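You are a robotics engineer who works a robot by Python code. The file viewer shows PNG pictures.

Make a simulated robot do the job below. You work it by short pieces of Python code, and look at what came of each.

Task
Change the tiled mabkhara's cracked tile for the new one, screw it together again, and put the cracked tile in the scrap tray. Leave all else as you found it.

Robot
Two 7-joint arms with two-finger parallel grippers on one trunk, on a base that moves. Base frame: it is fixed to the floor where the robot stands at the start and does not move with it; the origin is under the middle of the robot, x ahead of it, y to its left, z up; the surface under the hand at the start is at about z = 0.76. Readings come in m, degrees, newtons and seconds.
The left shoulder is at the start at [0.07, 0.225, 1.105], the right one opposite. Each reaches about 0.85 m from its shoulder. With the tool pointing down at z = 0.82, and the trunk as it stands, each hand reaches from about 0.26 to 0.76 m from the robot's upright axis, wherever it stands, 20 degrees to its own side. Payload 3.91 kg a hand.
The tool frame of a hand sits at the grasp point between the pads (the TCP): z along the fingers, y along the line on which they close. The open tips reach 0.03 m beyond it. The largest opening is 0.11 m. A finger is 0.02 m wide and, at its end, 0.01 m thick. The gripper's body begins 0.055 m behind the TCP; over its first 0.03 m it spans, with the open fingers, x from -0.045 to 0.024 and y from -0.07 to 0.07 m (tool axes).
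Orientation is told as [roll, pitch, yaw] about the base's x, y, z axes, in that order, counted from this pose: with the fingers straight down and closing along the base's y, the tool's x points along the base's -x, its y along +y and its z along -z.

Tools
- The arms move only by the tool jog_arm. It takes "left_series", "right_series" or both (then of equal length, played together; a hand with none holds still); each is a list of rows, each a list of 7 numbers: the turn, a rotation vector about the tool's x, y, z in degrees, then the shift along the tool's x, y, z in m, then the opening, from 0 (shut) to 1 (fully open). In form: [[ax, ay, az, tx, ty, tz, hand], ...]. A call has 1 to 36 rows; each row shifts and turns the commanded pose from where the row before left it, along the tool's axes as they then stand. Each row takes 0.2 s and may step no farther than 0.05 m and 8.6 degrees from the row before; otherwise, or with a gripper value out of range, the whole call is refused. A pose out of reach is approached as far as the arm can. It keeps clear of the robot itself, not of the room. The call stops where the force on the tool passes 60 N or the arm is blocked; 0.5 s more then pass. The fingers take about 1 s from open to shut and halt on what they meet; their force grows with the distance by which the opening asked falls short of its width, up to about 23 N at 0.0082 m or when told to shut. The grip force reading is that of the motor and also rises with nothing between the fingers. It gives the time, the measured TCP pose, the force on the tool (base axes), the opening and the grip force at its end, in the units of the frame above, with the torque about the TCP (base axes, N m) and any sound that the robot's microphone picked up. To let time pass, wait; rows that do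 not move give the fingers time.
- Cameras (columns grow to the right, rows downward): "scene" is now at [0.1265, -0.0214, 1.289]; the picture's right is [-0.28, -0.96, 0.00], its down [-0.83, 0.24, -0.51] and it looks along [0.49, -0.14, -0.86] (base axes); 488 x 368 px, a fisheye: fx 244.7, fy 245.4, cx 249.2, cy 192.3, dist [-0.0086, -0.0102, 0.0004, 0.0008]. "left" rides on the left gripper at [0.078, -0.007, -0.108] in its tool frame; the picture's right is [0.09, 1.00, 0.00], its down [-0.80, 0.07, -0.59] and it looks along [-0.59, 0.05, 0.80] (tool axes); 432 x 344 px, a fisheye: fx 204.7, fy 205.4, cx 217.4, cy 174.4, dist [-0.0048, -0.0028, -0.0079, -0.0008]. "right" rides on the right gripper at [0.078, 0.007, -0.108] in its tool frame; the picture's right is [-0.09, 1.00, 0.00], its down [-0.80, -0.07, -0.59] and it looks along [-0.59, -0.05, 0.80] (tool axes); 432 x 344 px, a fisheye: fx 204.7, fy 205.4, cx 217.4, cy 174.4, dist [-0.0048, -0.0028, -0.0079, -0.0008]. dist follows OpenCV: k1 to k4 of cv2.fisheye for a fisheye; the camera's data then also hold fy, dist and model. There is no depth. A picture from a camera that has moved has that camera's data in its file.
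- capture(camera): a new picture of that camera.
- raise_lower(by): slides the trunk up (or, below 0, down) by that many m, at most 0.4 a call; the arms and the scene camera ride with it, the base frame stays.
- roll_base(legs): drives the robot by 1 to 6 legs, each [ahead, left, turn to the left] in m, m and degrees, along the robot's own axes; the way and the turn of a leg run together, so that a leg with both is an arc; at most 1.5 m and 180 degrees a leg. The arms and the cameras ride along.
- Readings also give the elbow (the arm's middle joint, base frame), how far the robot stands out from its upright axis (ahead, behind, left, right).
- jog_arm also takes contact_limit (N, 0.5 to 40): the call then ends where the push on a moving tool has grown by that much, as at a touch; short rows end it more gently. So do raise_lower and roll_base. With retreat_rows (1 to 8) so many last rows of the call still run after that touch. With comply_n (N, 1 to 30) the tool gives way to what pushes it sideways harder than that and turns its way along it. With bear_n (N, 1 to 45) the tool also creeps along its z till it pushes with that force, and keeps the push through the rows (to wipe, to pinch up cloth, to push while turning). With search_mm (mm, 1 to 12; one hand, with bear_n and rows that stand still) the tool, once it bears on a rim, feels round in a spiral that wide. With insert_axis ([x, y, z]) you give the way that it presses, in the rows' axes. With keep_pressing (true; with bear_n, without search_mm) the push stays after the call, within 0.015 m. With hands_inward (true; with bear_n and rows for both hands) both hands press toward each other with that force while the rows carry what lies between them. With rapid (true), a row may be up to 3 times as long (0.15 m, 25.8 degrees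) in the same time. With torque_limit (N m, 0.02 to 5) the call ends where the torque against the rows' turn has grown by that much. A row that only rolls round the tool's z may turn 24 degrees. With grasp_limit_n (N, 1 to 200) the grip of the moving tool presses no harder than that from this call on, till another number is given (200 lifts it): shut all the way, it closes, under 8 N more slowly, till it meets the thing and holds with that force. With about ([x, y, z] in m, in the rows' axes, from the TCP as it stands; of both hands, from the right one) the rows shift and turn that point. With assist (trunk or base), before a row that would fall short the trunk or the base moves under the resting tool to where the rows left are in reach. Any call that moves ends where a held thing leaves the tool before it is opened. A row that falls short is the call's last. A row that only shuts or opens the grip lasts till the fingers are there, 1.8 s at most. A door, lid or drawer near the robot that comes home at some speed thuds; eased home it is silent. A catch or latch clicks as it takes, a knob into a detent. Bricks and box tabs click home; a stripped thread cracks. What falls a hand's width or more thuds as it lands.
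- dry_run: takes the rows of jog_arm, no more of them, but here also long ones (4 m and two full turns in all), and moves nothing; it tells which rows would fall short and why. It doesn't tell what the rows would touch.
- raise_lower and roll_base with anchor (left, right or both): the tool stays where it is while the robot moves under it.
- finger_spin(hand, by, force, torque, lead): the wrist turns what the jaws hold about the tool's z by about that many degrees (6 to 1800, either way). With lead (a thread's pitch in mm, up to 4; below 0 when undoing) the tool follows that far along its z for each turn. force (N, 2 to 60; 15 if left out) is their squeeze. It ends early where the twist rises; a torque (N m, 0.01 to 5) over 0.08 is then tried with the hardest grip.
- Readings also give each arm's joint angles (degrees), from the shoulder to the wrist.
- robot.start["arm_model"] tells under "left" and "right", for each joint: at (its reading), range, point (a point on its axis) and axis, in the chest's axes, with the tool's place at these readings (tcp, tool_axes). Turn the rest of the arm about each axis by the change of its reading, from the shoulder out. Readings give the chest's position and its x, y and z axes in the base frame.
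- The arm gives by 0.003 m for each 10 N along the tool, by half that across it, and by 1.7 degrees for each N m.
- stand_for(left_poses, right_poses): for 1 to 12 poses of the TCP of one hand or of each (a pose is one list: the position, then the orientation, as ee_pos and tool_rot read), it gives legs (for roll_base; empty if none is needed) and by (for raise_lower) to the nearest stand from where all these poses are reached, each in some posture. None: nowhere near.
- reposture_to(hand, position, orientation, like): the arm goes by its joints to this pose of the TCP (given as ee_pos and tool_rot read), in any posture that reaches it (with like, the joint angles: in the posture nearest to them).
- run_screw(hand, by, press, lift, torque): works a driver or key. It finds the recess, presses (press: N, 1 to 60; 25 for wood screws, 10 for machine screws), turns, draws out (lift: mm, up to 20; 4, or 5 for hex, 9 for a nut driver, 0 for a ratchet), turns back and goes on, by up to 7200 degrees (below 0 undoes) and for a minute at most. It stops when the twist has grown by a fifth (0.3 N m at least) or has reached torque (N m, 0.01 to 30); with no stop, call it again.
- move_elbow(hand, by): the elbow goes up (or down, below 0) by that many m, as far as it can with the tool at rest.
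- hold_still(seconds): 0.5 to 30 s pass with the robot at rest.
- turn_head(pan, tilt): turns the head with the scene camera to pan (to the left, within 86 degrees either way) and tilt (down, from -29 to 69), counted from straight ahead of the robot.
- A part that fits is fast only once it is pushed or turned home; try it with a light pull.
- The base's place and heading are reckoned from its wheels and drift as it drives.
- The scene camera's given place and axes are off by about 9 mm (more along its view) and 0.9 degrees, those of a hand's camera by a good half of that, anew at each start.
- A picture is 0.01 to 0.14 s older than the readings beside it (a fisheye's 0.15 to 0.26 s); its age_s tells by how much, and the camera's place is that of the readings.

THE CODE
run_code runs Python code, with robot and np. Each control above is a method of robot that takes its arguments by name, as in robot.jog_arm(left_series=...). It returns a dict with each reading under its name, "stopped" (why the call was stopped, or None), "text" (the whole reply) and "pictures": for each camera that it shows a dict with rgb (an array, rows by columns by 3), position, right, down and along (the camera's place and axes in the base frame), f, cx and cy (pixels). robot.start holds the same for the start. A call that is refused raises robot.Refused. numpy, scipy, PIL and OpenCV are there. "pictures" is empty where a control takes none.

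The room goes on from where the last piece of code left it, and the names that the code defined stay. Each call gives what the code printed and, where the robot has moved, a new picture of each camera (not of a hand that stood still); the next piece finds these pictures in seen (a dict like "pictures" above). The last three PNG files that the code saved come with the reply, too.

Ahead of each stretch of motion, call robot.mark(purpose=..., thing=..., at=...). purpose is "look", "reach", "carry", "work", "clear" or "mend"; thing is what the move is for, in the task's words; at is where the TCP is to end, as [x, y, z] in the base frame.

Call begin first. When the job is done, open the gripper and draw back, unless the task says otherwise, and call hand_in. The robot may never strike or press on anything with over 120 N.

Request:
begin()

```text
The code runs in /workdir/runs/start0.
t: 0.0
left_ee_pos: [0.5042, 0.0869, 1.0298]
left_tool_rot: [0.1, 0.1, 0.0]
left_force: [0.0, 0.1, 1.0]
left_torque: [0.01, 0.02, 0.01]
left_finger_gap: 0.1101
left_finger_force: 0.0
left_joint angles: [131.4, 17.8, -114.3, 86.3, -83.7, 39.4, 152.1]
left_elbow: [0.2929, 0.2964, 1.2921]
right_ee_pos: [0.393, -0.2052, 1.045]
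right_tool_rot: [0.0, 0.1, 0.0]
right_force: [-0.2, 0.6, -1.1]
right_torque: [-0.03, 0.04, 0.01]
right_finger_gap: 0.1102
right_finger_force: 0.0
right_joint angles: [151.9, 44.0, -123.1, 118.5, -83.8, 42.7, 154.0]
right_elbow: [0.1882, -0.4216, 1.2995]
trunk travel left (down, up): [-0.6, 0.34]
robot x, y, heading: [-0.004, -0.0003, 0.3]
stands out: [0.556, 0.265, 0.374, 0.498]
chest position: [0.0033, -0.0012, 1.104]
chest axes: [[1.0, 0.0, -0.0039], [0.0, 1.0, 0.0007], [0.0039, -0.0007, 1.0]]
head pan, tilt: [-16.0, 59.0]
at 0 s; pictures: scene, right, left
```

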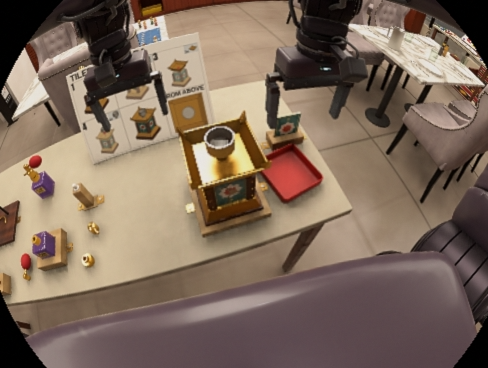

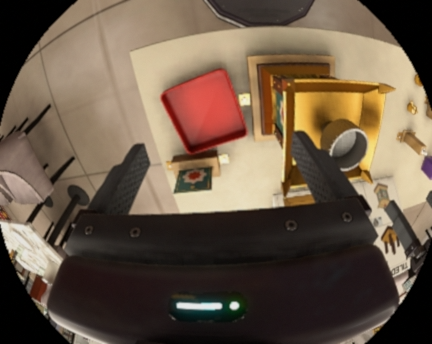

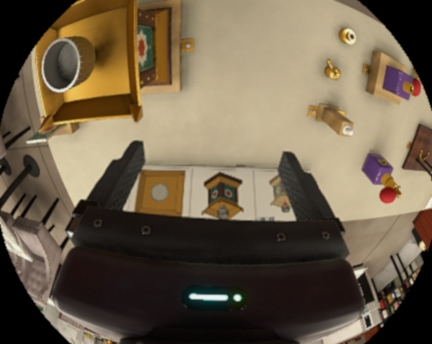

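```python
import cv2, json
from PIL import Image
st=robot.start
print({k:v for k,v in st.items() if k not in('pictures','text')})
for k,p in st['pictures'].items():
    print(k,{a:b for a,b in p.items() if a!='rgb'})
def up(p,name,box=None,s=3):
    im=p['rgb'] if isinstance(p,dict) else p
    if box: im=im[box[1]:box[3],box[0]:box[2]]
    im=cv2.resize(np.ascontiguousarray(im),None,fx=s,fy=s,interpolation=cv2.INTER_CUBIC)
    Image.fromarray(im).save(name)
P=st['pictures']
up(P['scene'],'a.png',(40,20,350,260),4)
up(P['right'],'b.png',None,3)
up(P['left'],'c.png',None,3)
```

```text
{'stopped': None, 't': 0.0, 'left_ee_pos': [0.5042, 0.0869, 1.0298], 'left_tool_rot': [0.1, 0.1, 0.0], 'left_force': [0.0, 0.1, 1.0], 'left_torque': [0.01, 0.02, 0.01], 'left_finger_gap': 0.1101, 'left_finger_force': 0.0, 'left_joint angles': [131.4, 17.8, -114.3, 86.3, -83.7, 39.4, 152.1], 'left_elbow': [0.2929, 0.2964, 1.2921], 'right_ee_pos': [0.393, -0.2052, 1.045], 'right_tool_rot': [0.0, 0.1, 0.0], 'right_force': [-0.2, 0.6, -1.1], 'right_torque': [-0.03, 0.04, 0.01], 'right_finger_gap': 0.1102, 'right_finger_force': 0.0, 'right_joint angles': [151.9, 44.0, -123.1, 118.5, -83.8, 42.7, 154.0], 'right_elbow': [0.1882, -0.4216, 1.2995], 'trunk travel left (down, up)': [-0.6, 0.34], 'robot x, y, heading': [-0.004, -0.0003, 0.3], 'stands out': [0.556, 0.265, 0.374, 0.498], 'chest position': [0.0033, -0.0012, 1.104], 'chest axes': [[1.0, 0.0, -0.0039], [0.0, 1.0, 0.0007], [0.0039, -0.0007, 1.0]], 'head pan, tilt': [-16.0, 59.0], 'arm_model': {'left': {'at': [131.45, 17.82, -114.34, 86.31, -83.71, 39.45, 152.1], 'range': [[-66.0, 170.0], [-23.0, 147.0], [-147.0, 147.0], [2.0, 144.0], [-84.0, 84.0], [-115.0, 115.0], [-172.0, 172.0]], 'point': [[0.0657, 0.1558, 0.0003], [0.0657, 0.2258, 0.0003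], [0.1297, 0.2533, 0.0572], [0.2887, 0.3003, 0.1877], [0.4525, 0.0665, 0.1774], [0.495, 0.0887, 0.1197], [0.4953, 0.0887, 0.0647]], 'axis': [[0.0, -1.0, 0.0007], [-0.6648, 0.0005, 0.747], [-0.7112, -0.3064, -0.6327], [0.5115, 0.3919, -0.7647], [-0.6787, -0.3616, -0.6393], [-0.4679, 0.8838, -0.0032], [-0.006, 0.0005, 1.0]], 'slides': [False, False, False, False, False, False, False], 'tcp': [0.4961, 0.0887, -0.0703], 'tool_axes': [[-1.0, 0.0, -0.006], [0.0, 1.0, -0.0005], [0.006, -0.0005, -1.0]]}, 'right': {'at': [151.93, 43.96, -123.11, 118.51, -83.81, 42.74, 154.0], 'range': [[-66.0, 170.0], [-23.0, 147.0], [-147.0, 147.0], [2.0, 144.0], [-84.0, 84.0], [-115.0, 115.0], [-172.0, 172.0]], 'point': [[0.0657, -0.1542, 0.0006], [0.0657, -0.2242, 0.0006], [0.096, -0.2867, 0.0579], [0.1817, -0.4203, 0.1968], [0.3381, -0.1813, 0.1886], [0.3841, -0.2037, 0.1338], [0.3845, -0.2038, 0.0788]], 'axis': [[0.0, -1.0, 0.0007], [0.8841, -0.0003, -0.4672], [0.3363, -0.6938, 0.6369], [-0.5634, 0.3937, 0.7263], [0.6557, -0.3217, 0.683], [0.4389, 0.8985, 0.0019], [0.0062, -0.0009, -1.0]], 'slides': [False, False, False, False, False, False, False], 'tcp': [0.3853, -0.2039, -0.0562], 'tool_axes': [[-1.0, 0.0007, -0.0062], [0.0007, 1.0, -0.0009], [0.0062, -0.0009, -1.0]]}}}
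scene {'position': array([ 0.1265, -0.0214,  1.289 ]), 'right': array([-2.751e-01, -9.614e-01,  4.000e-04]), 'down': array([-0.8261,  0.2362, -0.5116]), 'along': array([ 0.4918, -0.1411, -0.8592]), 'f': 244.7, 'cx': 249.2, 'cy': 192.3, 'fy': 245.4, 'dist': array([-0.0086, -0.0102,  0.0004,  0.0008]), 'model': 'fisheye', 'age_s': 0.19}
right {'position': array([ 0.3164, -0.1981,  1.1546]), 'right': array([ 0.0886,  0.9961, -0.0015]), 'down': array([ 0.8029, -0.0705,  0.5918]), 'along': array([ 0.5894, -0.0536, -0.806 ]), 'f': 204.7, 'cx': 217.4, 'cy': 174.4, 'fy': 205.4, 'dist': array([-0.0048, -0.0028, -0.0079, -0.0008]), 'model': 'fisheye', 'age_s': 0.18}
left {'position': array([0.4266, 0.0797, 1.1395]), 'right': array([-0.0903,  0.9959,  0.0012]), 'down': array([0.8013, 0.072 , 0.594 ]), 'along': array([ 0.5914,  0.0546, -0.8045]), 'f': 204.7, 'cx': 217.4, 'cy': 174.4, 'fy': 205.4, 'dist': array([-0.0048, -0.0028, -0.0079, -0.0008]), 'model': 'fisheye', 'age_s': 0.164}
at 0 s; pictures: a.png, b.png, c.png
```

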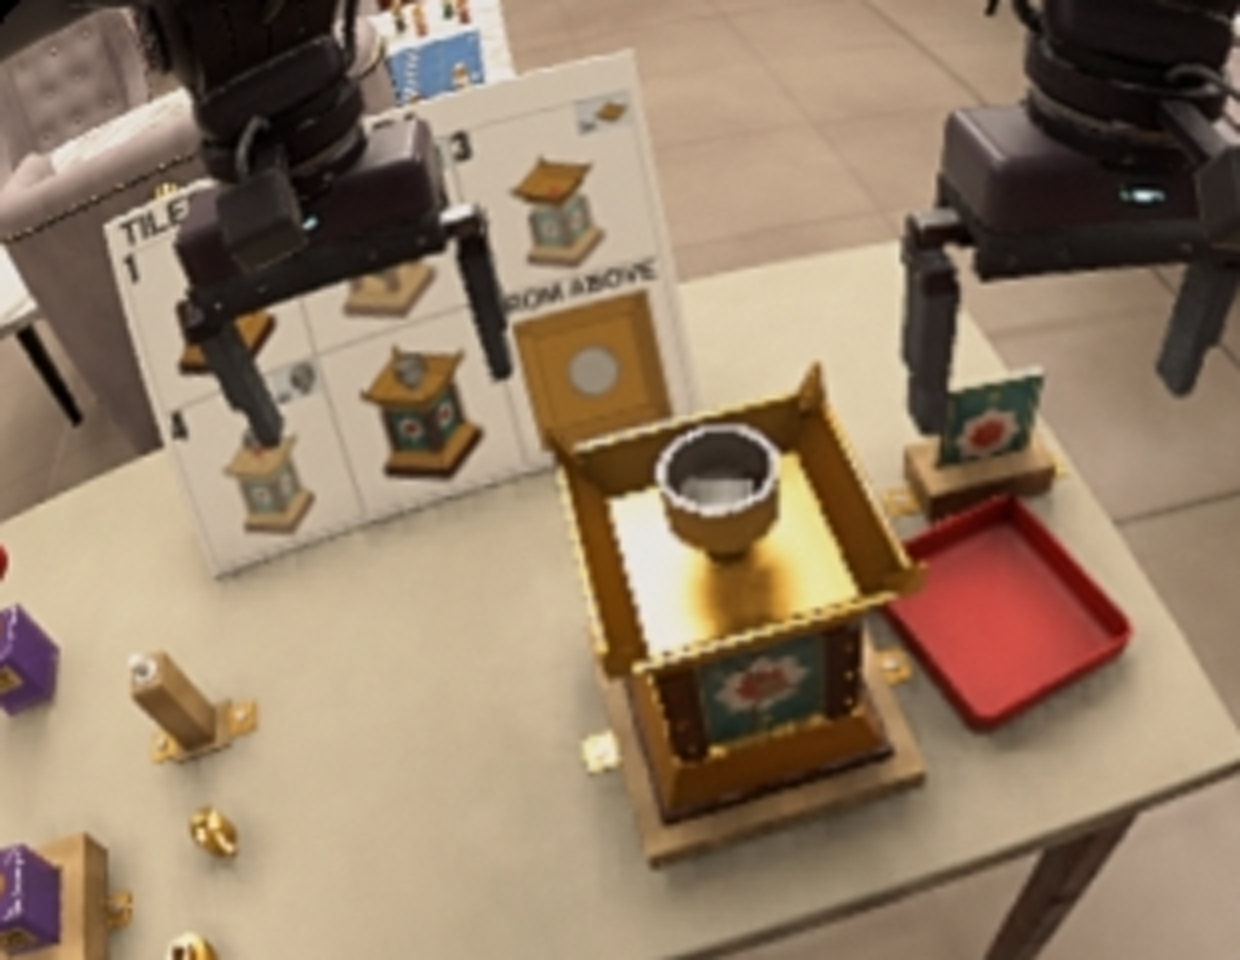

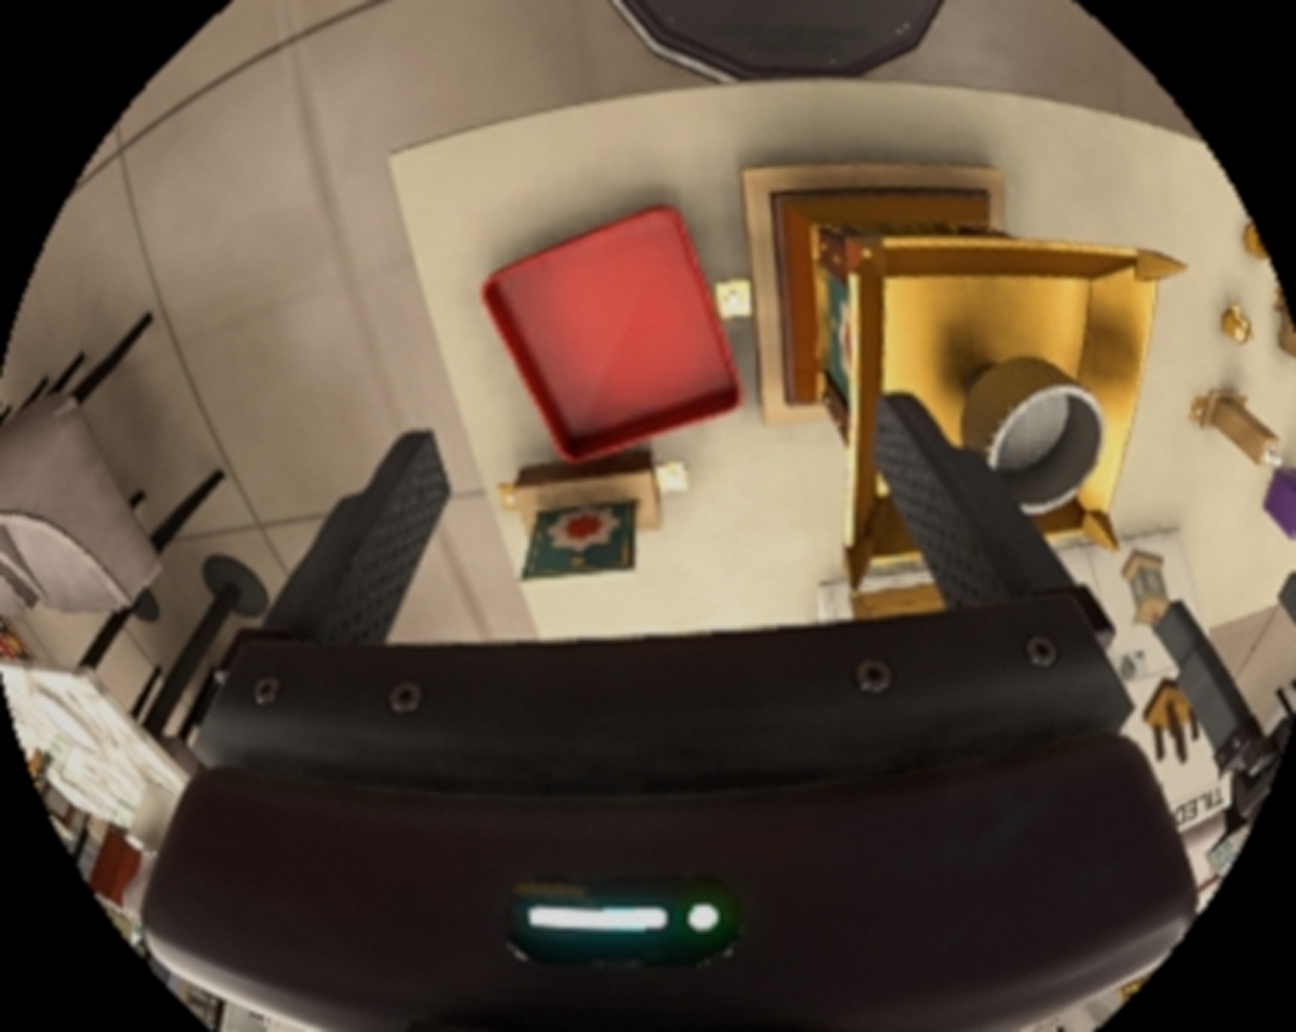

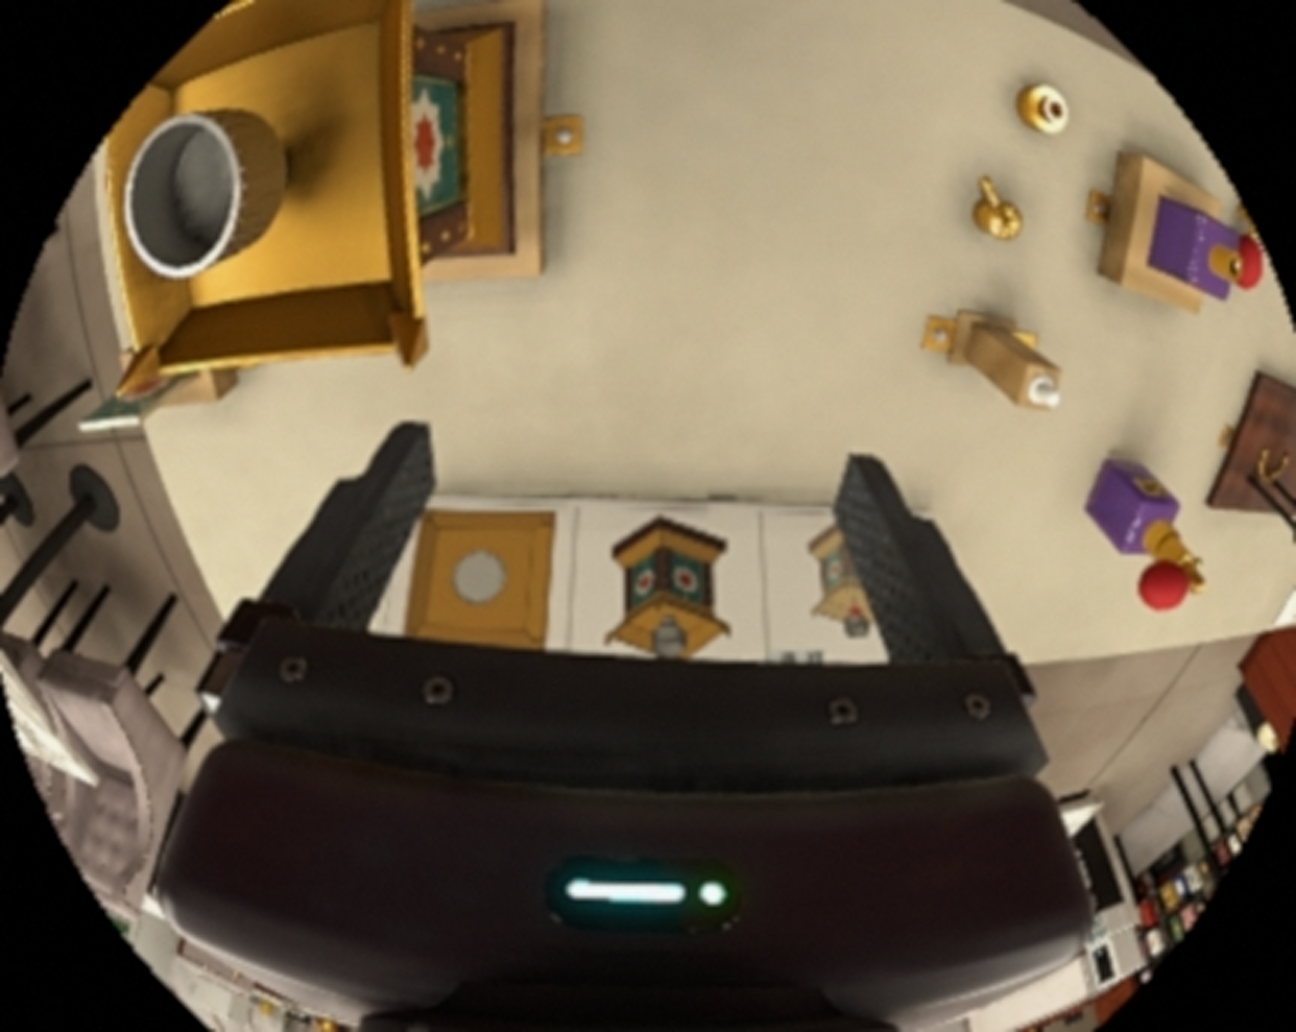

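```python
from scipy.spatial.transform import Rotation as Rot
from scipy.optimize import least_squares
np.set_printoptions(precision=4,suppress=True)
def camR(p): return np.array([p['right'],p['down'],p['along']]).T
def ray(p,u,v):
    x=(u-p['cx'])/p['f']; y=(v-p['cy'])/p['fy']; td=np.hypot(x,y); th=td; k=p['dist']
    for i in range(20): th=td/(1+k[0]*th**2+k[1]*th**4+k[2]*th**6+k[3]*th**8)
    d=np.array([np.sin(th)*x/max(td,1e-9),np.sin(th)*y/max(td,1e-9),np.cos(th)])
    d=camR(p)@d; return d/np.linalg.norm(d)
def proj(p,X):
    X=np.asarray(X,float); c=(X-p['position'])@camR(p)
    r=np.hypot(c[...,0],c[...,1]); th=np.arctan2(r,c[...,2]); k=p['dist']
    td=th*(1+k[0]*th**2+k[1]*th**4+k[2]*th**6+k[3]*th**8)
    r=np.maximum(r,1e-9)
    return np.stack([p['cx']+p['f']*td*c[...,0]/r,p['cy']+p['fy']*td*c[...,1]/r],-1)
def onz(p,u,v,z):
    d=ray(p,u,v); return p['position']+d*(z-p['position'][2])/d[2]
def tri(obs):
    A=np.zeros((3,3));b=np.zeros(3)
    for p,u,v in obs:
        d=ray(p,u,v);M=np.eye(3)-np.outer(d,d);A+=M;b+=M@p['position']
    X=np.linalg.solve(A,b)
    return X,[np.round(proj(p,X)-[u,v],1).tolist() for p,u,v in obs]
def rect(p,O,U,V,w,h,res=0.0003):
    a=np.arange(-w/2,w/2,res);b=np.arange(-h/2,h/2,res)
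    A,B=np.meshgrid(a,b)
    X=np.asarray(O)+A[...,None]*np.asarray(U)+B[...,None]*np.asarray(V)
    uv=proj(p,X).astype(np.float32)
    return cv2.remap(np.ascontiguousarray(p['rgb']),uv[...,0],uv[...,1],cv2.INTER_CUBIC)
def zoom(p,box,s,name=None,grid=10,marks=None,gamma=1):
    im=p['rgb'][box[1]:box[3],box[0]:box[2]]
    if gamma!=1: im=(255*(im/255.)**gamma).astype(np.uint8)
    im=cv2.resize(np.ascontiguousarray(im),None,fx=s,fy=s,interpolation=cv2.INTER_CUBIC)
    f=lambda u,v:(int(round((u-box[0]+.5)*s-.5)),int(round((v-box[1]+.5)*s-.5)))
    if grid:
        for u in range((box[0]//grid+1)*grid,box[2],grid):
            x=f(u,0)[0];cv2.line(im,(x,0),(x,8),(0,255,255),1);cv2.putText(im,str(u),(x-12,20),0,0.4,(0,255,255),1)
        for v in range((box[1]//grid+1)*grid,box[3],grid):
            y=f(0,v)[1];cv2.line(im,(0,y),(8,y),(0,255,255),1);cv2.putText(im,str(v),(10,y+4),0,0.4,(0,255,255),1)
        for u in range((box[0]//grid+1)*grid,box[2],grid):
            for v in range((box[1]//grid+1)*grid,box[3],grid): cv2.circle(im,f(u,v),1,(0,255,255),-1)
    if marks is not None:
        for X in marks:
            X=np.array(X)
            if X.ndim==1: cv2.drawMarker(im,f(*proj(p,X)),(255,0,255),cv2.MARKER_CROSS,9,1)
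            else:
                Y=np.concatenate([np.linspace(X[i],X[i+1],8) for i in range(len(X)-1)])
                cv2.polylines(im,[np.array([f(*q) for q in proj(p,Y)],np.int32)],False,(255,0,255),1,cv2.LINE_AA)
    if name: Image.fromarray(im).save(name)
    return im
zoom(P['scene'],(170,105,330,245),8,'a.png')
zoom(P['right'],(155,45,405,205),6,'b.png')
zoom(P['left'],(20,0,200,150),8,'c.png')
```

```text
at 0 s; pictures: a.png, b.png, c.png
```

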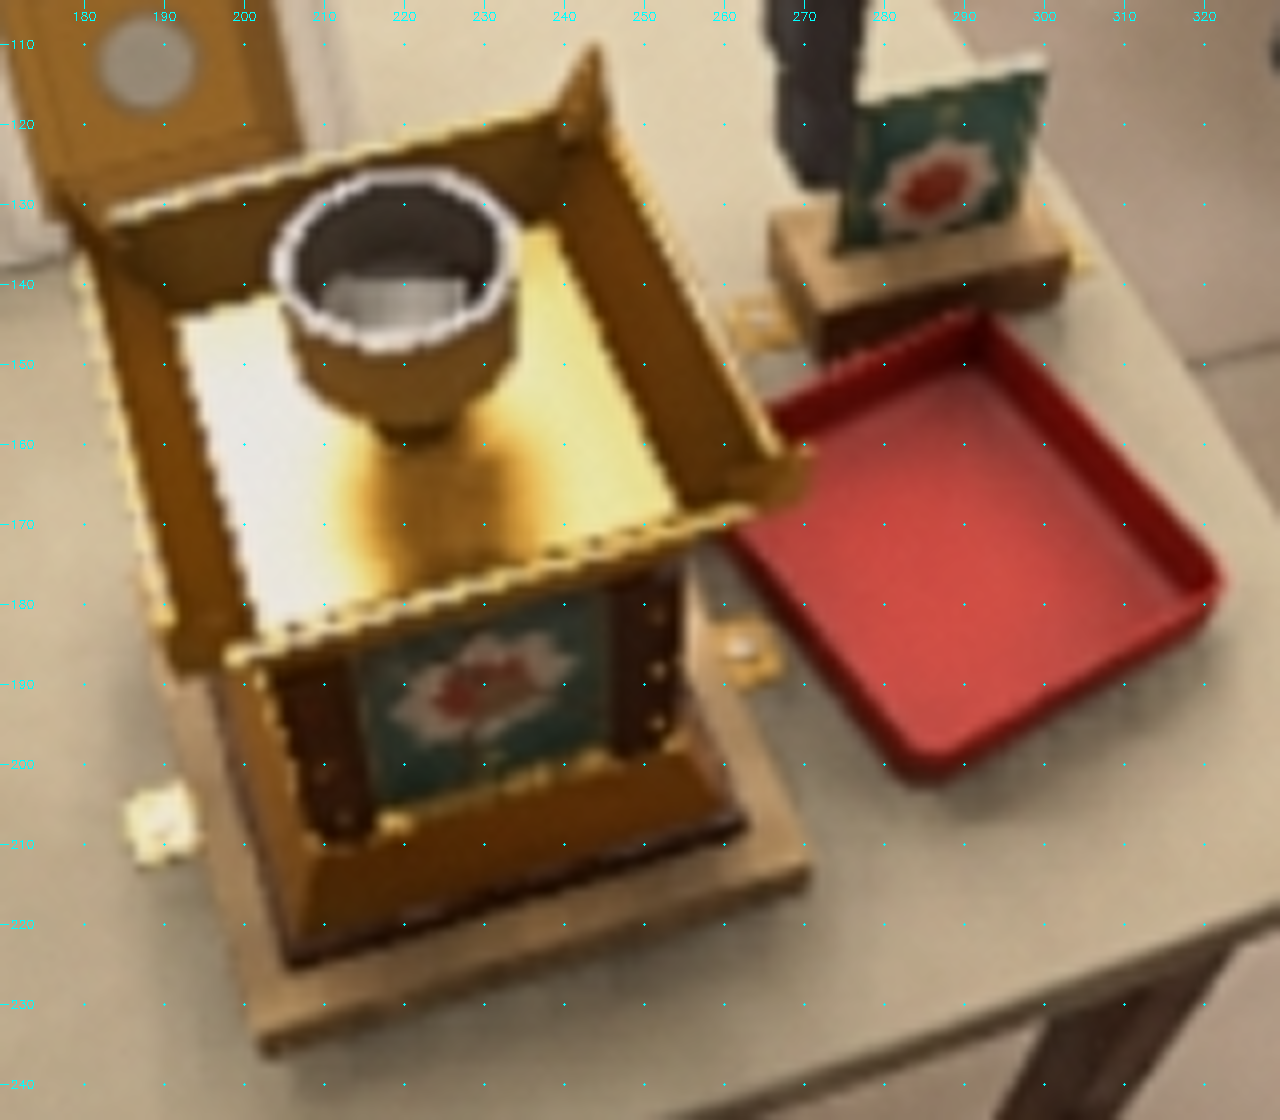

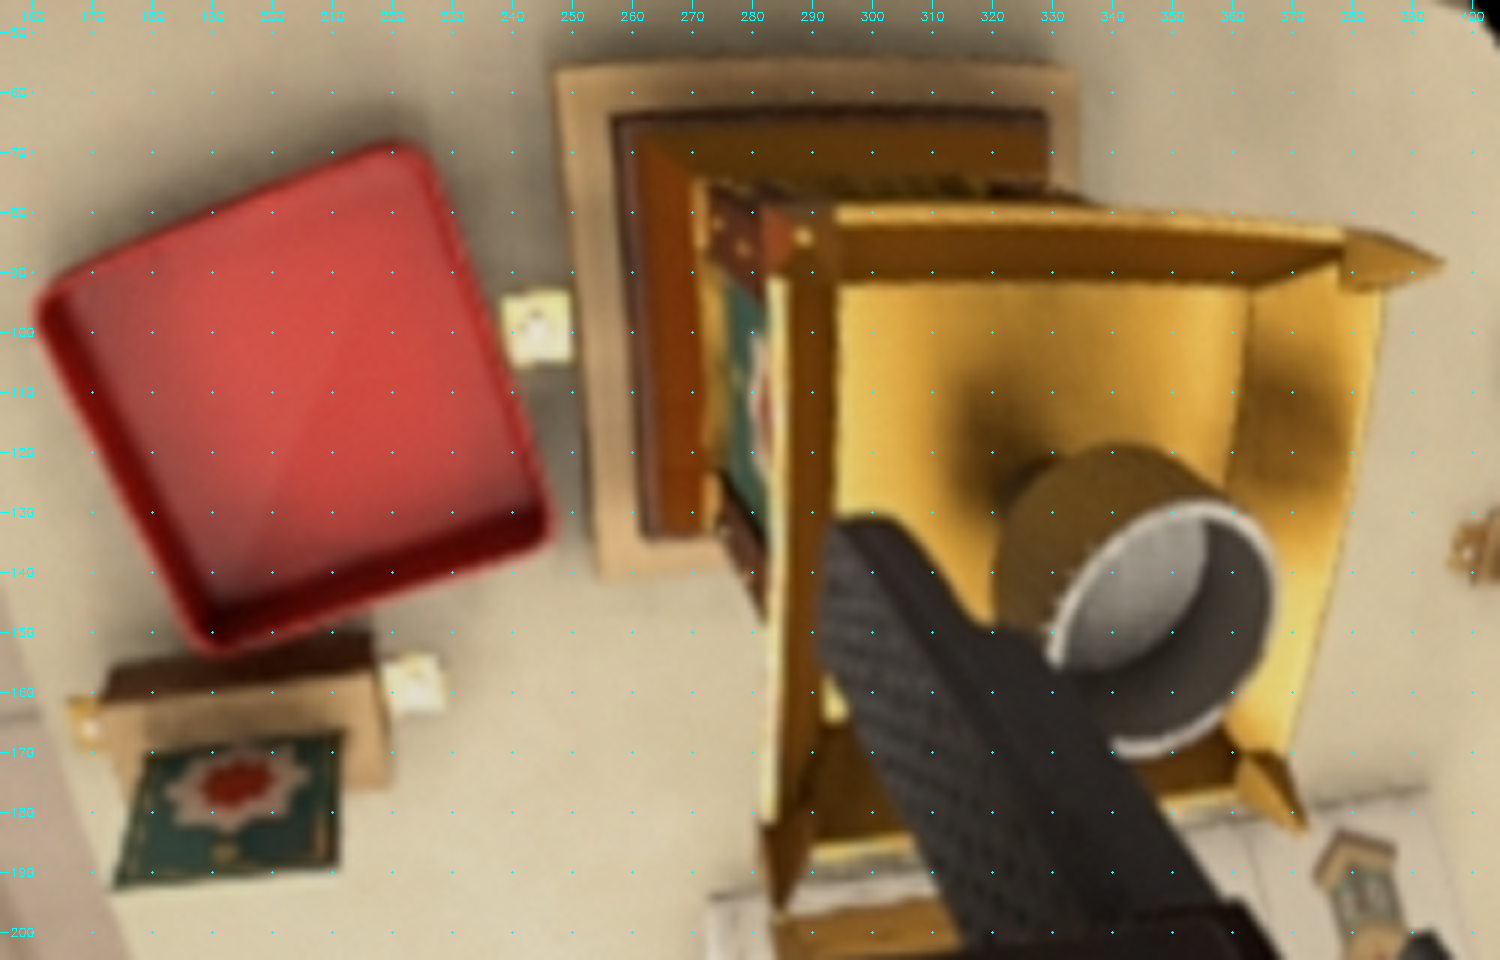

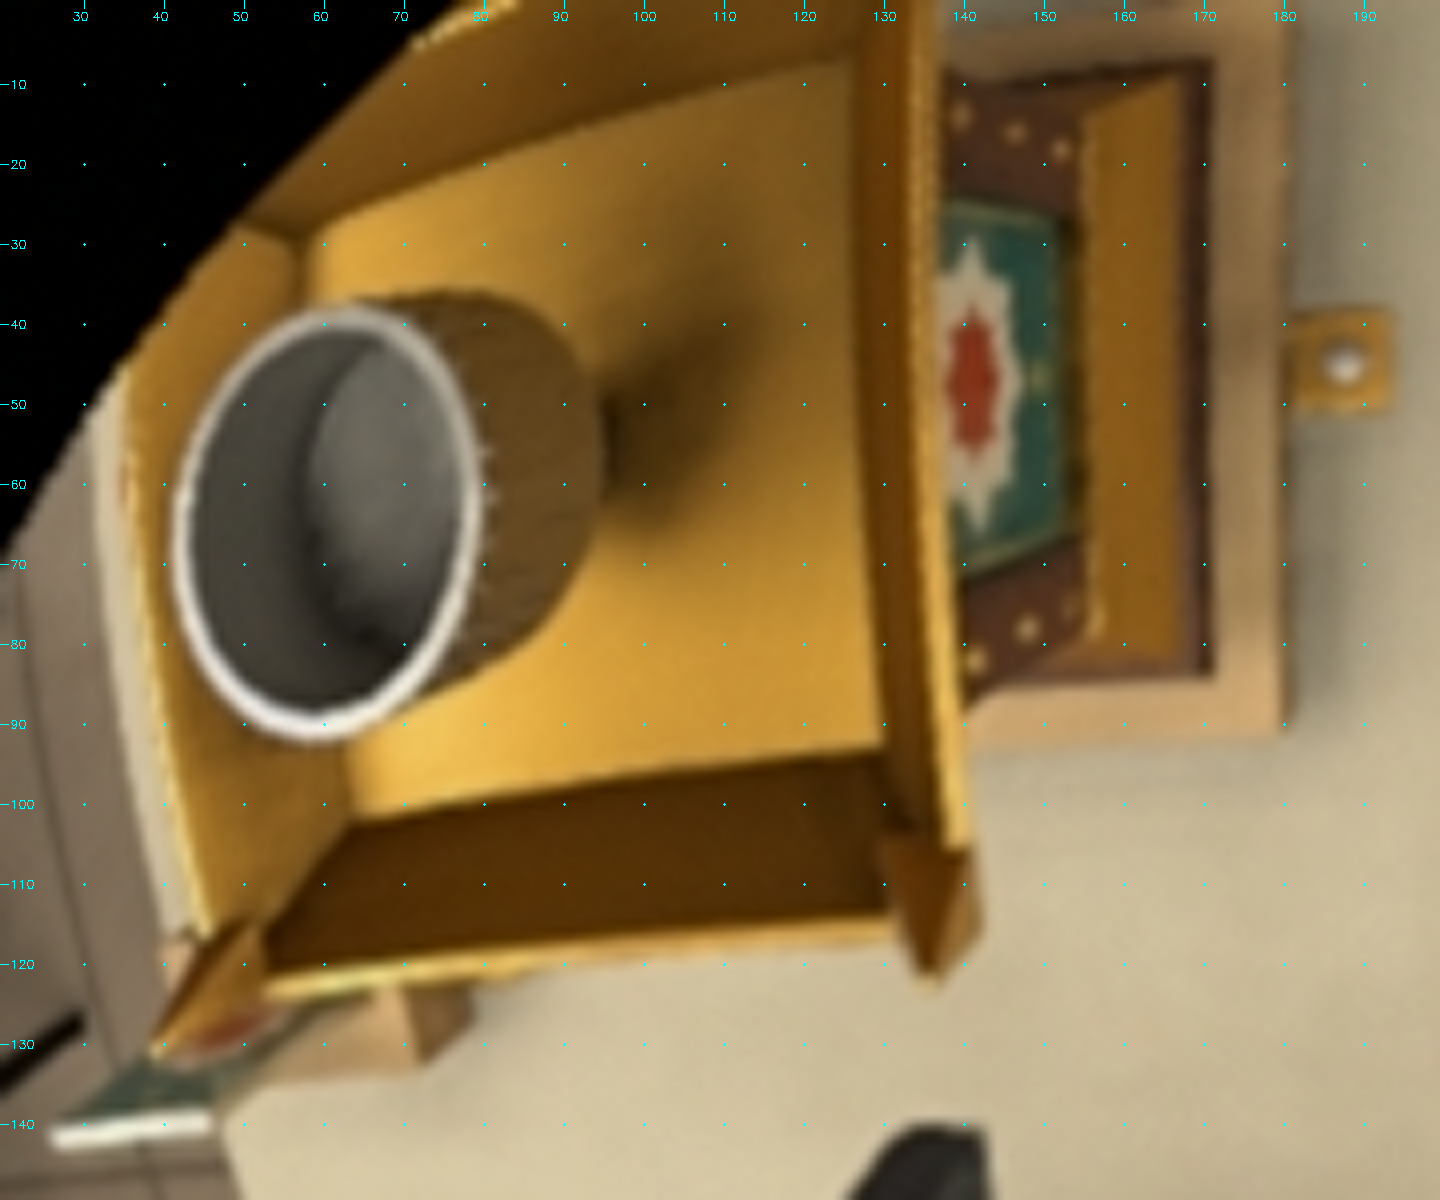

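```python
S,Rr,L=P['scene'],P['right'],P['left']
pts={'tabR':[(S,262.2,185.5),(Rr,244.3,99)],'tabL':[(S,190,208),(L,187.7,45.3)],'standscrew':[(S,264.3,144.4),(Rr,224,159.5)],
'tipFR':[(S,243.7,110),(Rr,284.5,197),(L,38.5,131)],'tipFL':[(S,177.2,127.5),(Rr,372,183),(L,136,122.5)],'tipNR':[(S,270.3,161),(Rr,288.5,84)],
'cup':[(S,219,137),(Rr,348.5,149.5),(L,60.5,65)],'ntL':[(S,277,117.5),(Rr,211,189.5),(L,45.5,139.8)],'ntR':[(S,300,112.3),(Rr,173.8,192.5),(L,26.3,142)],
'bNR':[(S,270.7,213.3),(Rr,247,56)],'bNL':[(S,202,234),(Rr,334,56)],
'floorFR':[(S,238.7,133),(L,63.7,102)],'floorFL':[(S,191.3,144),(L,129.7,92.7)],'floorNR':[(S,254,168),(Rr,294.3,92),(L,58,29)],
'trayN':[(S,285,200.5),(Rr,223,69)],'trayR':[(S,321.5,177),(Rr,161.5,96)],'trayF':[(S,291.5,143.5),(Rr,190,153.5)]}
for k,o in pts.items(): print(k,*tri(o))
zoom(S,(205,168,260,215),18,'a.png',grid=0,gamma=0.7)
zoom(S,(60,30,215,170),8,'b.png',grid=0)
```

```text
tabR [ 0.4333 -0.1504  0.7595] [[2.4, 1.7], [2.7, 2.7]]
tabL [0.428  0.0369 0.7643] [[2.7, -2.2], [4.6, -1.8]]
standscrew [ 0.5831 -0.2033  0.7394] [[1.3, 1.3], [1.3, 1.9]]
tipFR [ 0.5029 -0.1233  0.9661] [[2.7, -1.6], [2.2, 2.5], [3.6, -4.0]]
tipFL [0.4923 0.0162 0.9688] [[1.6, -2.0], [-0.3, 2.3], [5.4, -6.7]]
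tipNR [ 0.3604 -0.1294  0.9597] [[2.0, 1.7], [2.9, 3.6]]
cup [ 0.4291 -0.0565  0.9783] [[2.0, -1.3], [0.2, 4.2], [5.0, -6.6]]
ntL [ 0.5667 -0.2292  0.8667] [[2.5, -1.4], [1.9, 2.5], [2.5, -3.6]]
ntR [ 0.5699 -0.299   0.8677] [[3.3, -1.0], [3.1, 3.3], [2.1, -3.5]]
bNR [ 0.3456 -0.1431  0.7772] [[2.8, 1.5], [3.2, 2.7]]
bNL [0.3343 0.0229 0.7887] [[1.7, 1.5], [1.7, 2.2]]
floorFR [ 0.4813 -0.1029  0.929 ] [[1.1, -2.8], [3.2, -3.8]]
floorFL [ 0.4756 -0.0039  0.9323] [[1.7, -2.5], [4.5, -3.5]]
floorNR [ 0.3817 -0.11    0.9236] [[3.2, 0.0], [1.8, 6.3], [3.5, -4.8]]
trayN [ 0.3674 -0.187   0.7788] [[2.9, 1.4], [3.5, 2.6]]
trayR [ 0.4024 -0.3024  0.7867] [[3.3, 0.7], [4.2, 1.8]]
trayF [ 0.5469 -0.2761  0.7618] [[2.0, 1.4], [2.2, 2.2]]
at 0 s; pictures: a.png, b.png
```

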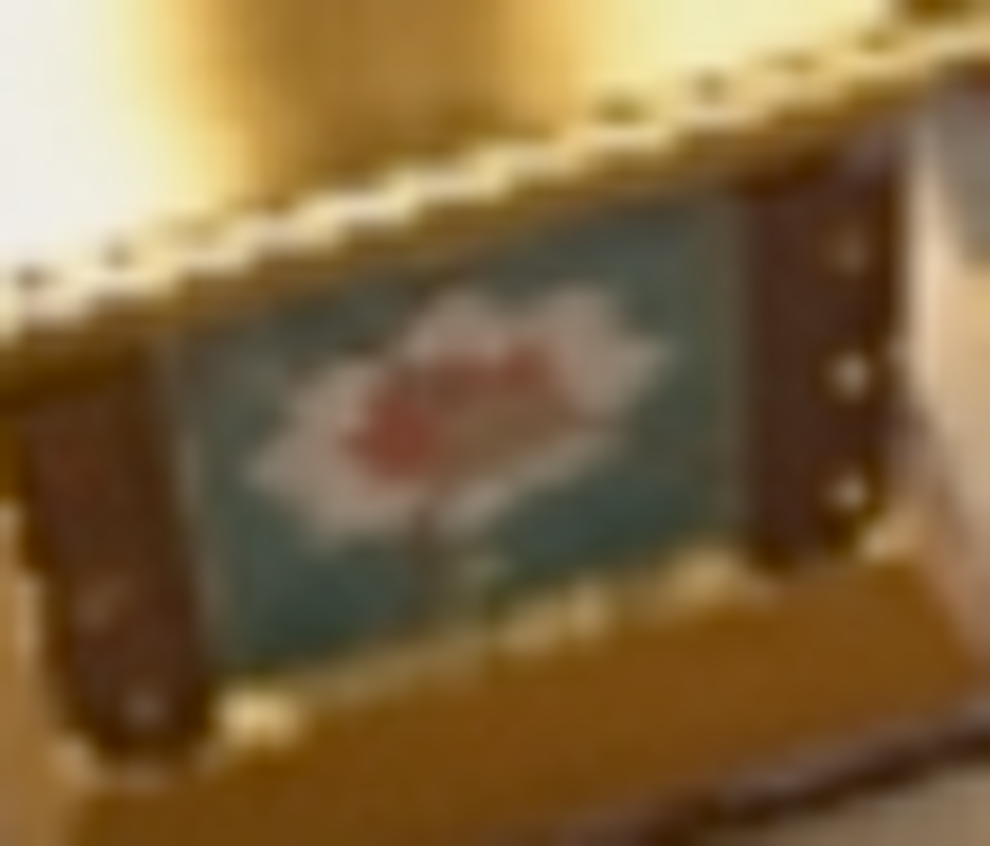

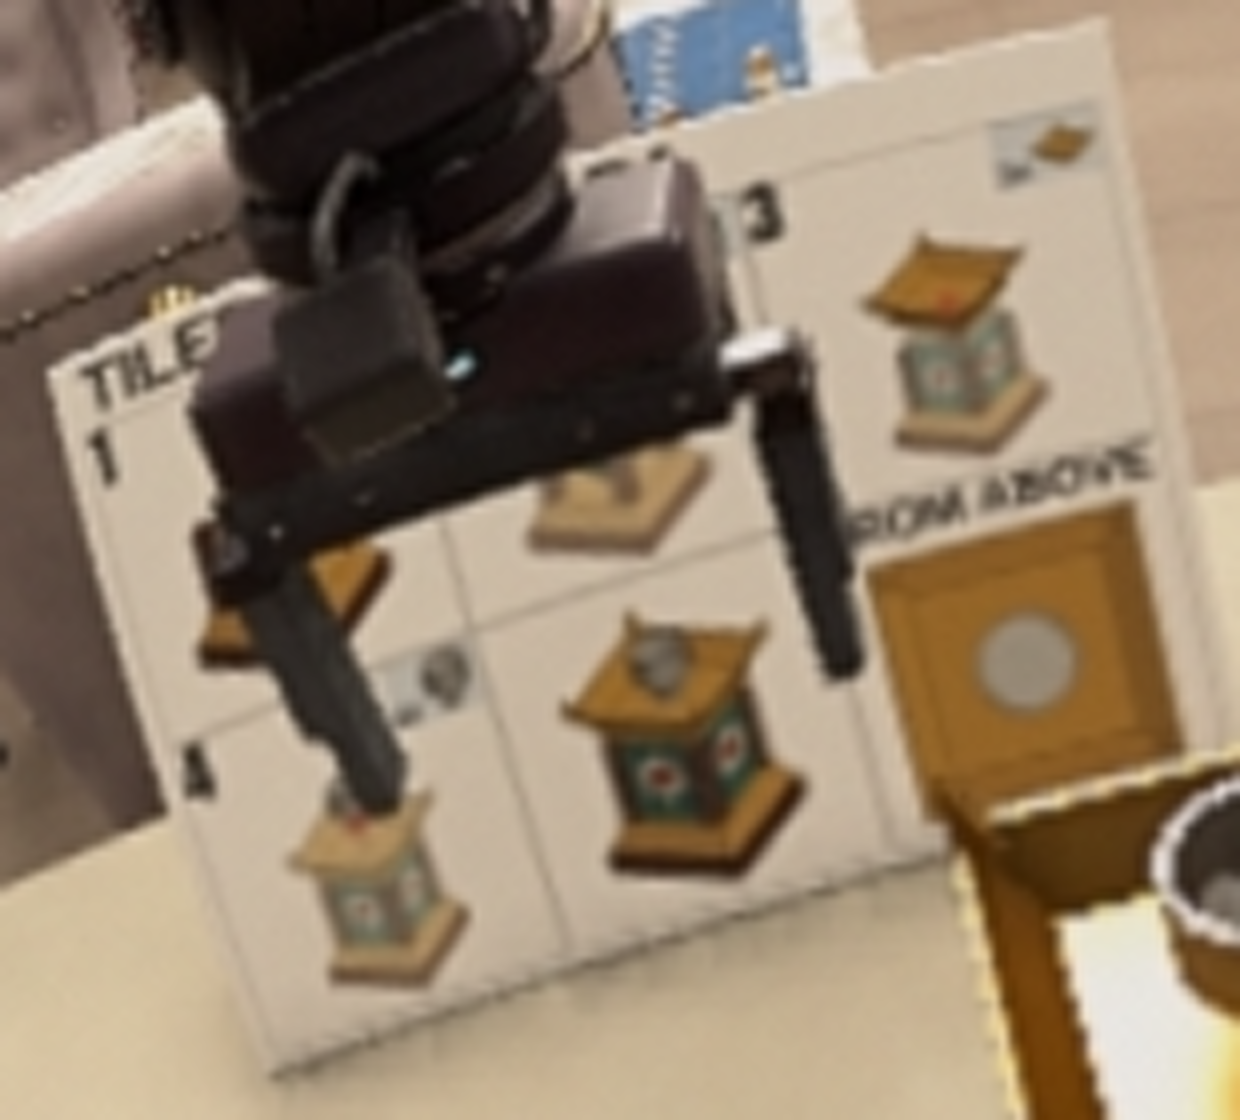

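```python
R0=np.diag([-1.,1,-1])
def toolR(rpy): return Rot.from_euler('xyz',rpy,degrees=True).as_matrix()@R0
def rpyof(R): return Rot.from_matrix(R@R0.T).as_euler('xyz',degrees=True)
def pose(r,h): return np.array(r[h+'_ee_pos']),toolR(r[h+'_tool_rot'])
def fingers(r,h):
    p,R=pose(r,h); g=r[h+'_finger_gap']/2; out=[]
    for s in(-1,1):
        q=np.array([[.01,s*g,-.02],[.01,s*g,.03],[-.01,s*g,.03],[-.01,s*g,-.02],[-.01,s*g,.03],[-.01,s*(g+.01),.03],[.01,s*(g+.01),.03],[.01,s*g,.03]])
        out.append(p+q@R.T)
    return out
a=zoom(Rr,(100,115,170,200),8,marks=fingers(st,'right'),gamma=.6);b=zoom(Rr,(275,115,345,200),8,marks=fingers(st,'right'),gamma=.6)
Image.fromarray(np.hstack([a,b])).save('a.png')
a=zoom(L,(100,125,170,210),8,marks=fingers(st,'left'),gamma=.6);b=zoom(L,(265,125,335,210),8,marks=fingers(st,'left'),gamma=.6)
Image.fromarray(np.hstack([a,b])).save('b.png')
m=fingers(st,'left')+fingers(st,'right')
a=zoom(S,(75,70,185,145),7,marks=m,gamma=.6);b=zoom(S,(255,70,365,145),7,marks=m,gamma=.6)
Image.fromarray(np.vstack([a,b])).save('c.png')
```

```text
at 0 s; pictures: a.png, b.png, c.png
```

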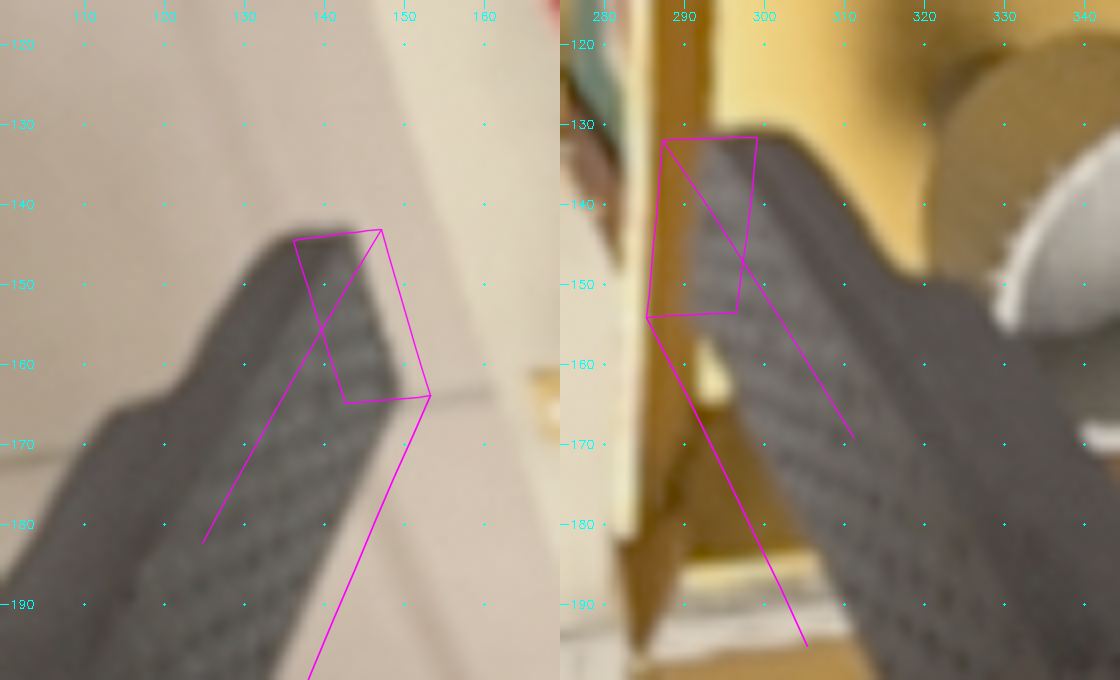

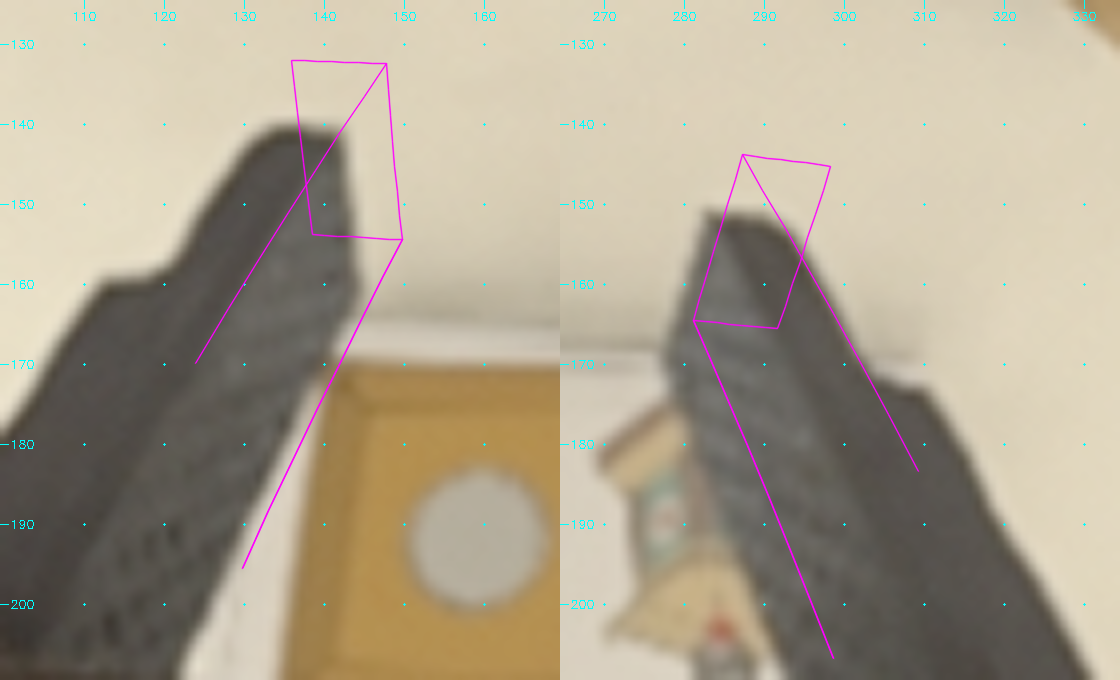

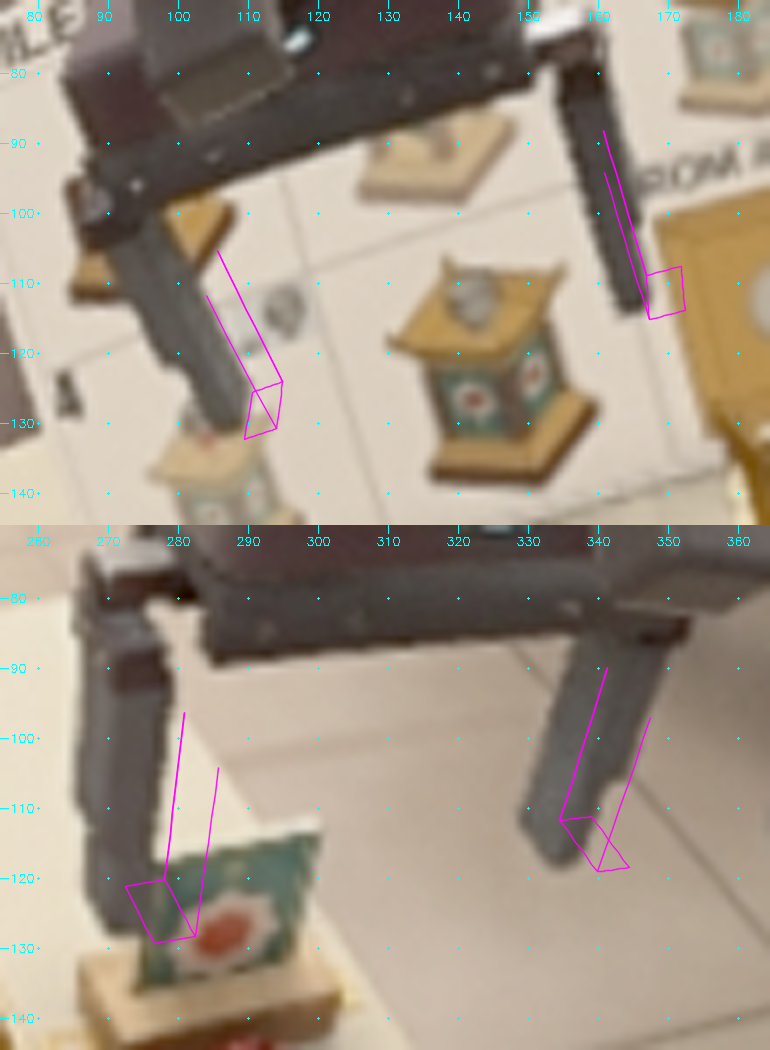

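```python
for k in P: P[k]['cam']=k; P[k]['r']=st
par={}; sig={}; pri={}
def addp(n,v,s): par[n]=np.array(v,float,ndmin=1); pri[n]=par[n].copy(); sig[n]=np.ones(len(par[n]))*s
addp('scene',np.zeros(6),np.array([.005,.005,.008,.01,.01,.01]))
for c in('left','right'): addp(c,np.zeros(6),np.array([.003,.003,.005,.006,.006,.006]))
addp('fing',[.01,0,.03],np.array([.0007,.0005,.001]))
addp('scr',[.024,.03,.058,-.06],.02)
def cal(p,q=None):
    q=q or par; e=q[p['cam']]; R=camR(p); o=dict(p)
    o['position']=p['position']+R@e[:3]; R2=R@Rot.from_rotvec(e[3:]).as_matrix()
    o['right'],o['down'],o['along']=R2.T; return o
OBS=[]
def ob(p,fn,u,v,s=.7,name=''): OBS.append((p,fn,np.array([u,v],float),s,name))
def ftip(r,h,sx,sy):
    p,R=pose(r,h); g=r[h+'_finger_gap']/2
    return lambda q:p+R@np.array([sx*q['fing'][0],sy*(g+q['fing'][1]),q['fing'][2]])
def bscr(r,h,i,sy):
    p,R=pose(r,h)
    return lambda q:p+R@np.array([q['scr'][0],sy*q['scr'][i],q['scr'][3]])
for p,h,sx,sy,u,v in[(Rr,'right',1,-1,143.5,142.7),(Rr,'right',-1,-1,149.6,164),(Rr,'right',1,1,292.8,130.7),(Rr,'right',-1,1,290.5,153),
 (L,'left',1,-1,142,140.7),(L,'left',-1,-1,144.6,162),(L,'left',1,1,282.7,150.8),(L,'left',-1,1,277.3,170.5),
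 (S,'left',1,1,108.3,130.2),(S,'left',-1,1,109.5,124),(S,'left',1,-1,162.3,114.2),(S,'right',1,1,276.5,127.5),(S,'right',-1,-1,328.7,111),(S,'right',1,-1,333.5,118.5)]:
    ob(p,ftip(st,h,sx,sy),u,v,.8,'ftip')
for p,h,l in[(Rr,'right',[(265,690),(404,696),(873,675),(1041,650)]),(L,'left',[(293,668),(437,689),(843,710),(978,706)])]:
    for (i,sy),(x,y) in zip([(2,-1),(1,-1),(1,1),(2,1)],l): ob(p,bscr(st,h,i,sy),(x+.5)/3-.5,(y+.5)/3-.5,.6,'scr')
addp('M',[.43,-.056,0.05],.1)
def Mw(q,x,y,z):
    c,s=np.cos(q['M'][2]),np.sin(q['M'][2]); return np.array([q['M'][0]+c*x-s*y,q['M'][1]+s*x+c*y,z])
def sq(n,sx,sy): return lambda q:Mw(q,sx*q[n][0],sy*q[n][0],q[n][1])
addp('tip',[.07,.965],.1);addp('floor',[.05,.93],.1);addp('wood',[.085,.775],.1);addp('tab',[.095,.765],.1);addp('cup',[.978],.1);addp('foot',[.07,.78],.1)
for k,fn in{'tabR':sq('tab',0,-1),'tabL':sq('tab',0,1),'tipFR':sq('tip',1,-1),'tipFL':sq('tip',1,1),'tipNR':sq('tip',-1,-1),'bNR':sq('wood',-1,-1),'bNL':sq('wood',-1,1),
 'floorFR':sq('floor',1,-1),'floorFL':sq('floor',1,1),'floorNR':sq('floor',-1,-1),'cup':lambda q:Mw(q,0,0,q['cup'][0])}.items():
    for p,u,v in pts[k]: ob(p,fn,u,v,1.2 if k=='cup' else .7,k)
ob(Rr,sq('tip',-1,1),395,88.5,.7,'tipNL');ob(L,sq('wood',1,1),179.5,91,.7,'bFL');ob(Rr,sq('wood',1,-1),254.7,141,.7,'bFR');ob(Rr,sq('floor',-1,1),363.5,93,1,'floorNL')
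def free(n,o,s=.7):
    addp(n,tri([(cal(p),u,v) for p,u,v in o])[0],.2)
    for p,u,v in o: ob(p,lambda q,n=n:q[n],u,v,s,n)
for k in['standscrew','ntL','ntR']: free(k,pts[k])
for k in['trayN','trayR','trayF']: free(k,pts[k],1.2)
free('post',[(S,75.3,186),(L,347.5,130),(Rr,424,151.5)],1)
EXTRA=[lambda q:[(q['standscrew'][2]-q['tab'][1])/.001,(q['ntL'][2]-q['ntR'][2])/.001,(q['trayN'][2]-q['trayR'][2])/.001,(q['trayN'][2]-q['trayF'][2])/.001]]
def solve(show=1.5):
    ks=list(par); ix=np.cumsum([0]+[len(par[k]) for k in ks])
    un=lambda x:{k:x[ix[i]:ix[i+1]] for i,k in enumerate(ks)}
    def res(x):
        q=un(x); C={}; r=[]
        for p,fn,uv,s,n in OBS:
            if id(p) not in C: C[id(p)]=cal(p,q)
            r.append((proj(C[id(p)],fn(q))-uv)/s)
        r+=[(q[k]-pri[k])/sig[k] for k in ks]+[np.array(e(q)) for e in EXTRA]
        return np.concatenate(r)
    o=least_squares(res,np.concatenate([par[k] for k in ks]),loss='soft_l1',f_scale=2,x_scale=.01)
    par.update({k:v.copy() for k,v in un(o.x).items()}); sd=un(np.sqrt(np.diag(np.linalg.inv(o.jac.T@o.jac))))
    for k in ks: print(k,par[k],'+-',sd[k])
    for p,fn,uv,s,n in OBS:
        e=proj(cal(p),fn(par))-uv
        if np.abs(e).max()>show: print('res',p['cam'],n,uv,e.round(1))
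solve()
```

```text
scene [ 0.0035  0.0006 -0.0022 -0.0016  0.0154  0.0017] +- [0.0022 0.0022 0.0018 0.0046 0.0042 0.0027]
left [ 0.0029 -0.004   0.0001  0.0101  0.0054  0.0065] +- [0.0004 0.0008 0.0014 0.0039 0.0031 0.0021]
right [ 0.0007 -0.0013  0.01   -0.0072 -0.0081  0.0015] +- [0.0005 0.0008 0.0014 0.003  0.0031 0.0019]
fing [0.0096 0.0001 0.0295] +- [0.0002 0.0004 0.001 ]
scr [ 0.0231  0.0248  0.0451 -0.0631] +- [0.0026 0.0012 0.0022 0.0023]
M [ 0.4281 -0.0624  0.0497] +- [0.0008 0.0004 0.0033]
tip [0.0709 0.9603] +- [0.0003 0.0016]
floor [0.0506 0.9188] +- [0.0003 0.0017]
wood [0.0845 0.7755] +- [0.0005 0.0027]
tab [0.0964 0.7585] +- [0.0008 0.0033]
cup [0.9726] +- [0.0019]
foot [0.07 0.78] +- [0.1 0.1]
standscrew [ 0.5682 -0.2091  0.7584] +- [0.0026 0.0016 0.0034]
ntL [ 0.5667 -0.2358  0.86  ] +- [0.0023 0.0016 0.0028]
ntR [ 0.5702 -0.3071  0.86  ] +- [0.0024 0.002  0.0029]
trayN [ 0.3686 -0.1948  0.7769] +- [0.0025 0.0019 0.0068]
trayR [ 0.4052 -0.3131  0.777 ] +- [0.003  0.0033 0.0068]
trayF [ 0.5352 -0.2789  0.7769] +- [0.005  0.0031 0.0068]
post [0.5163 0.3227 0.8485] +- [0.0031 0.0051 0.0055]
at 0 s; pictures: none, as the robot has not moved
```

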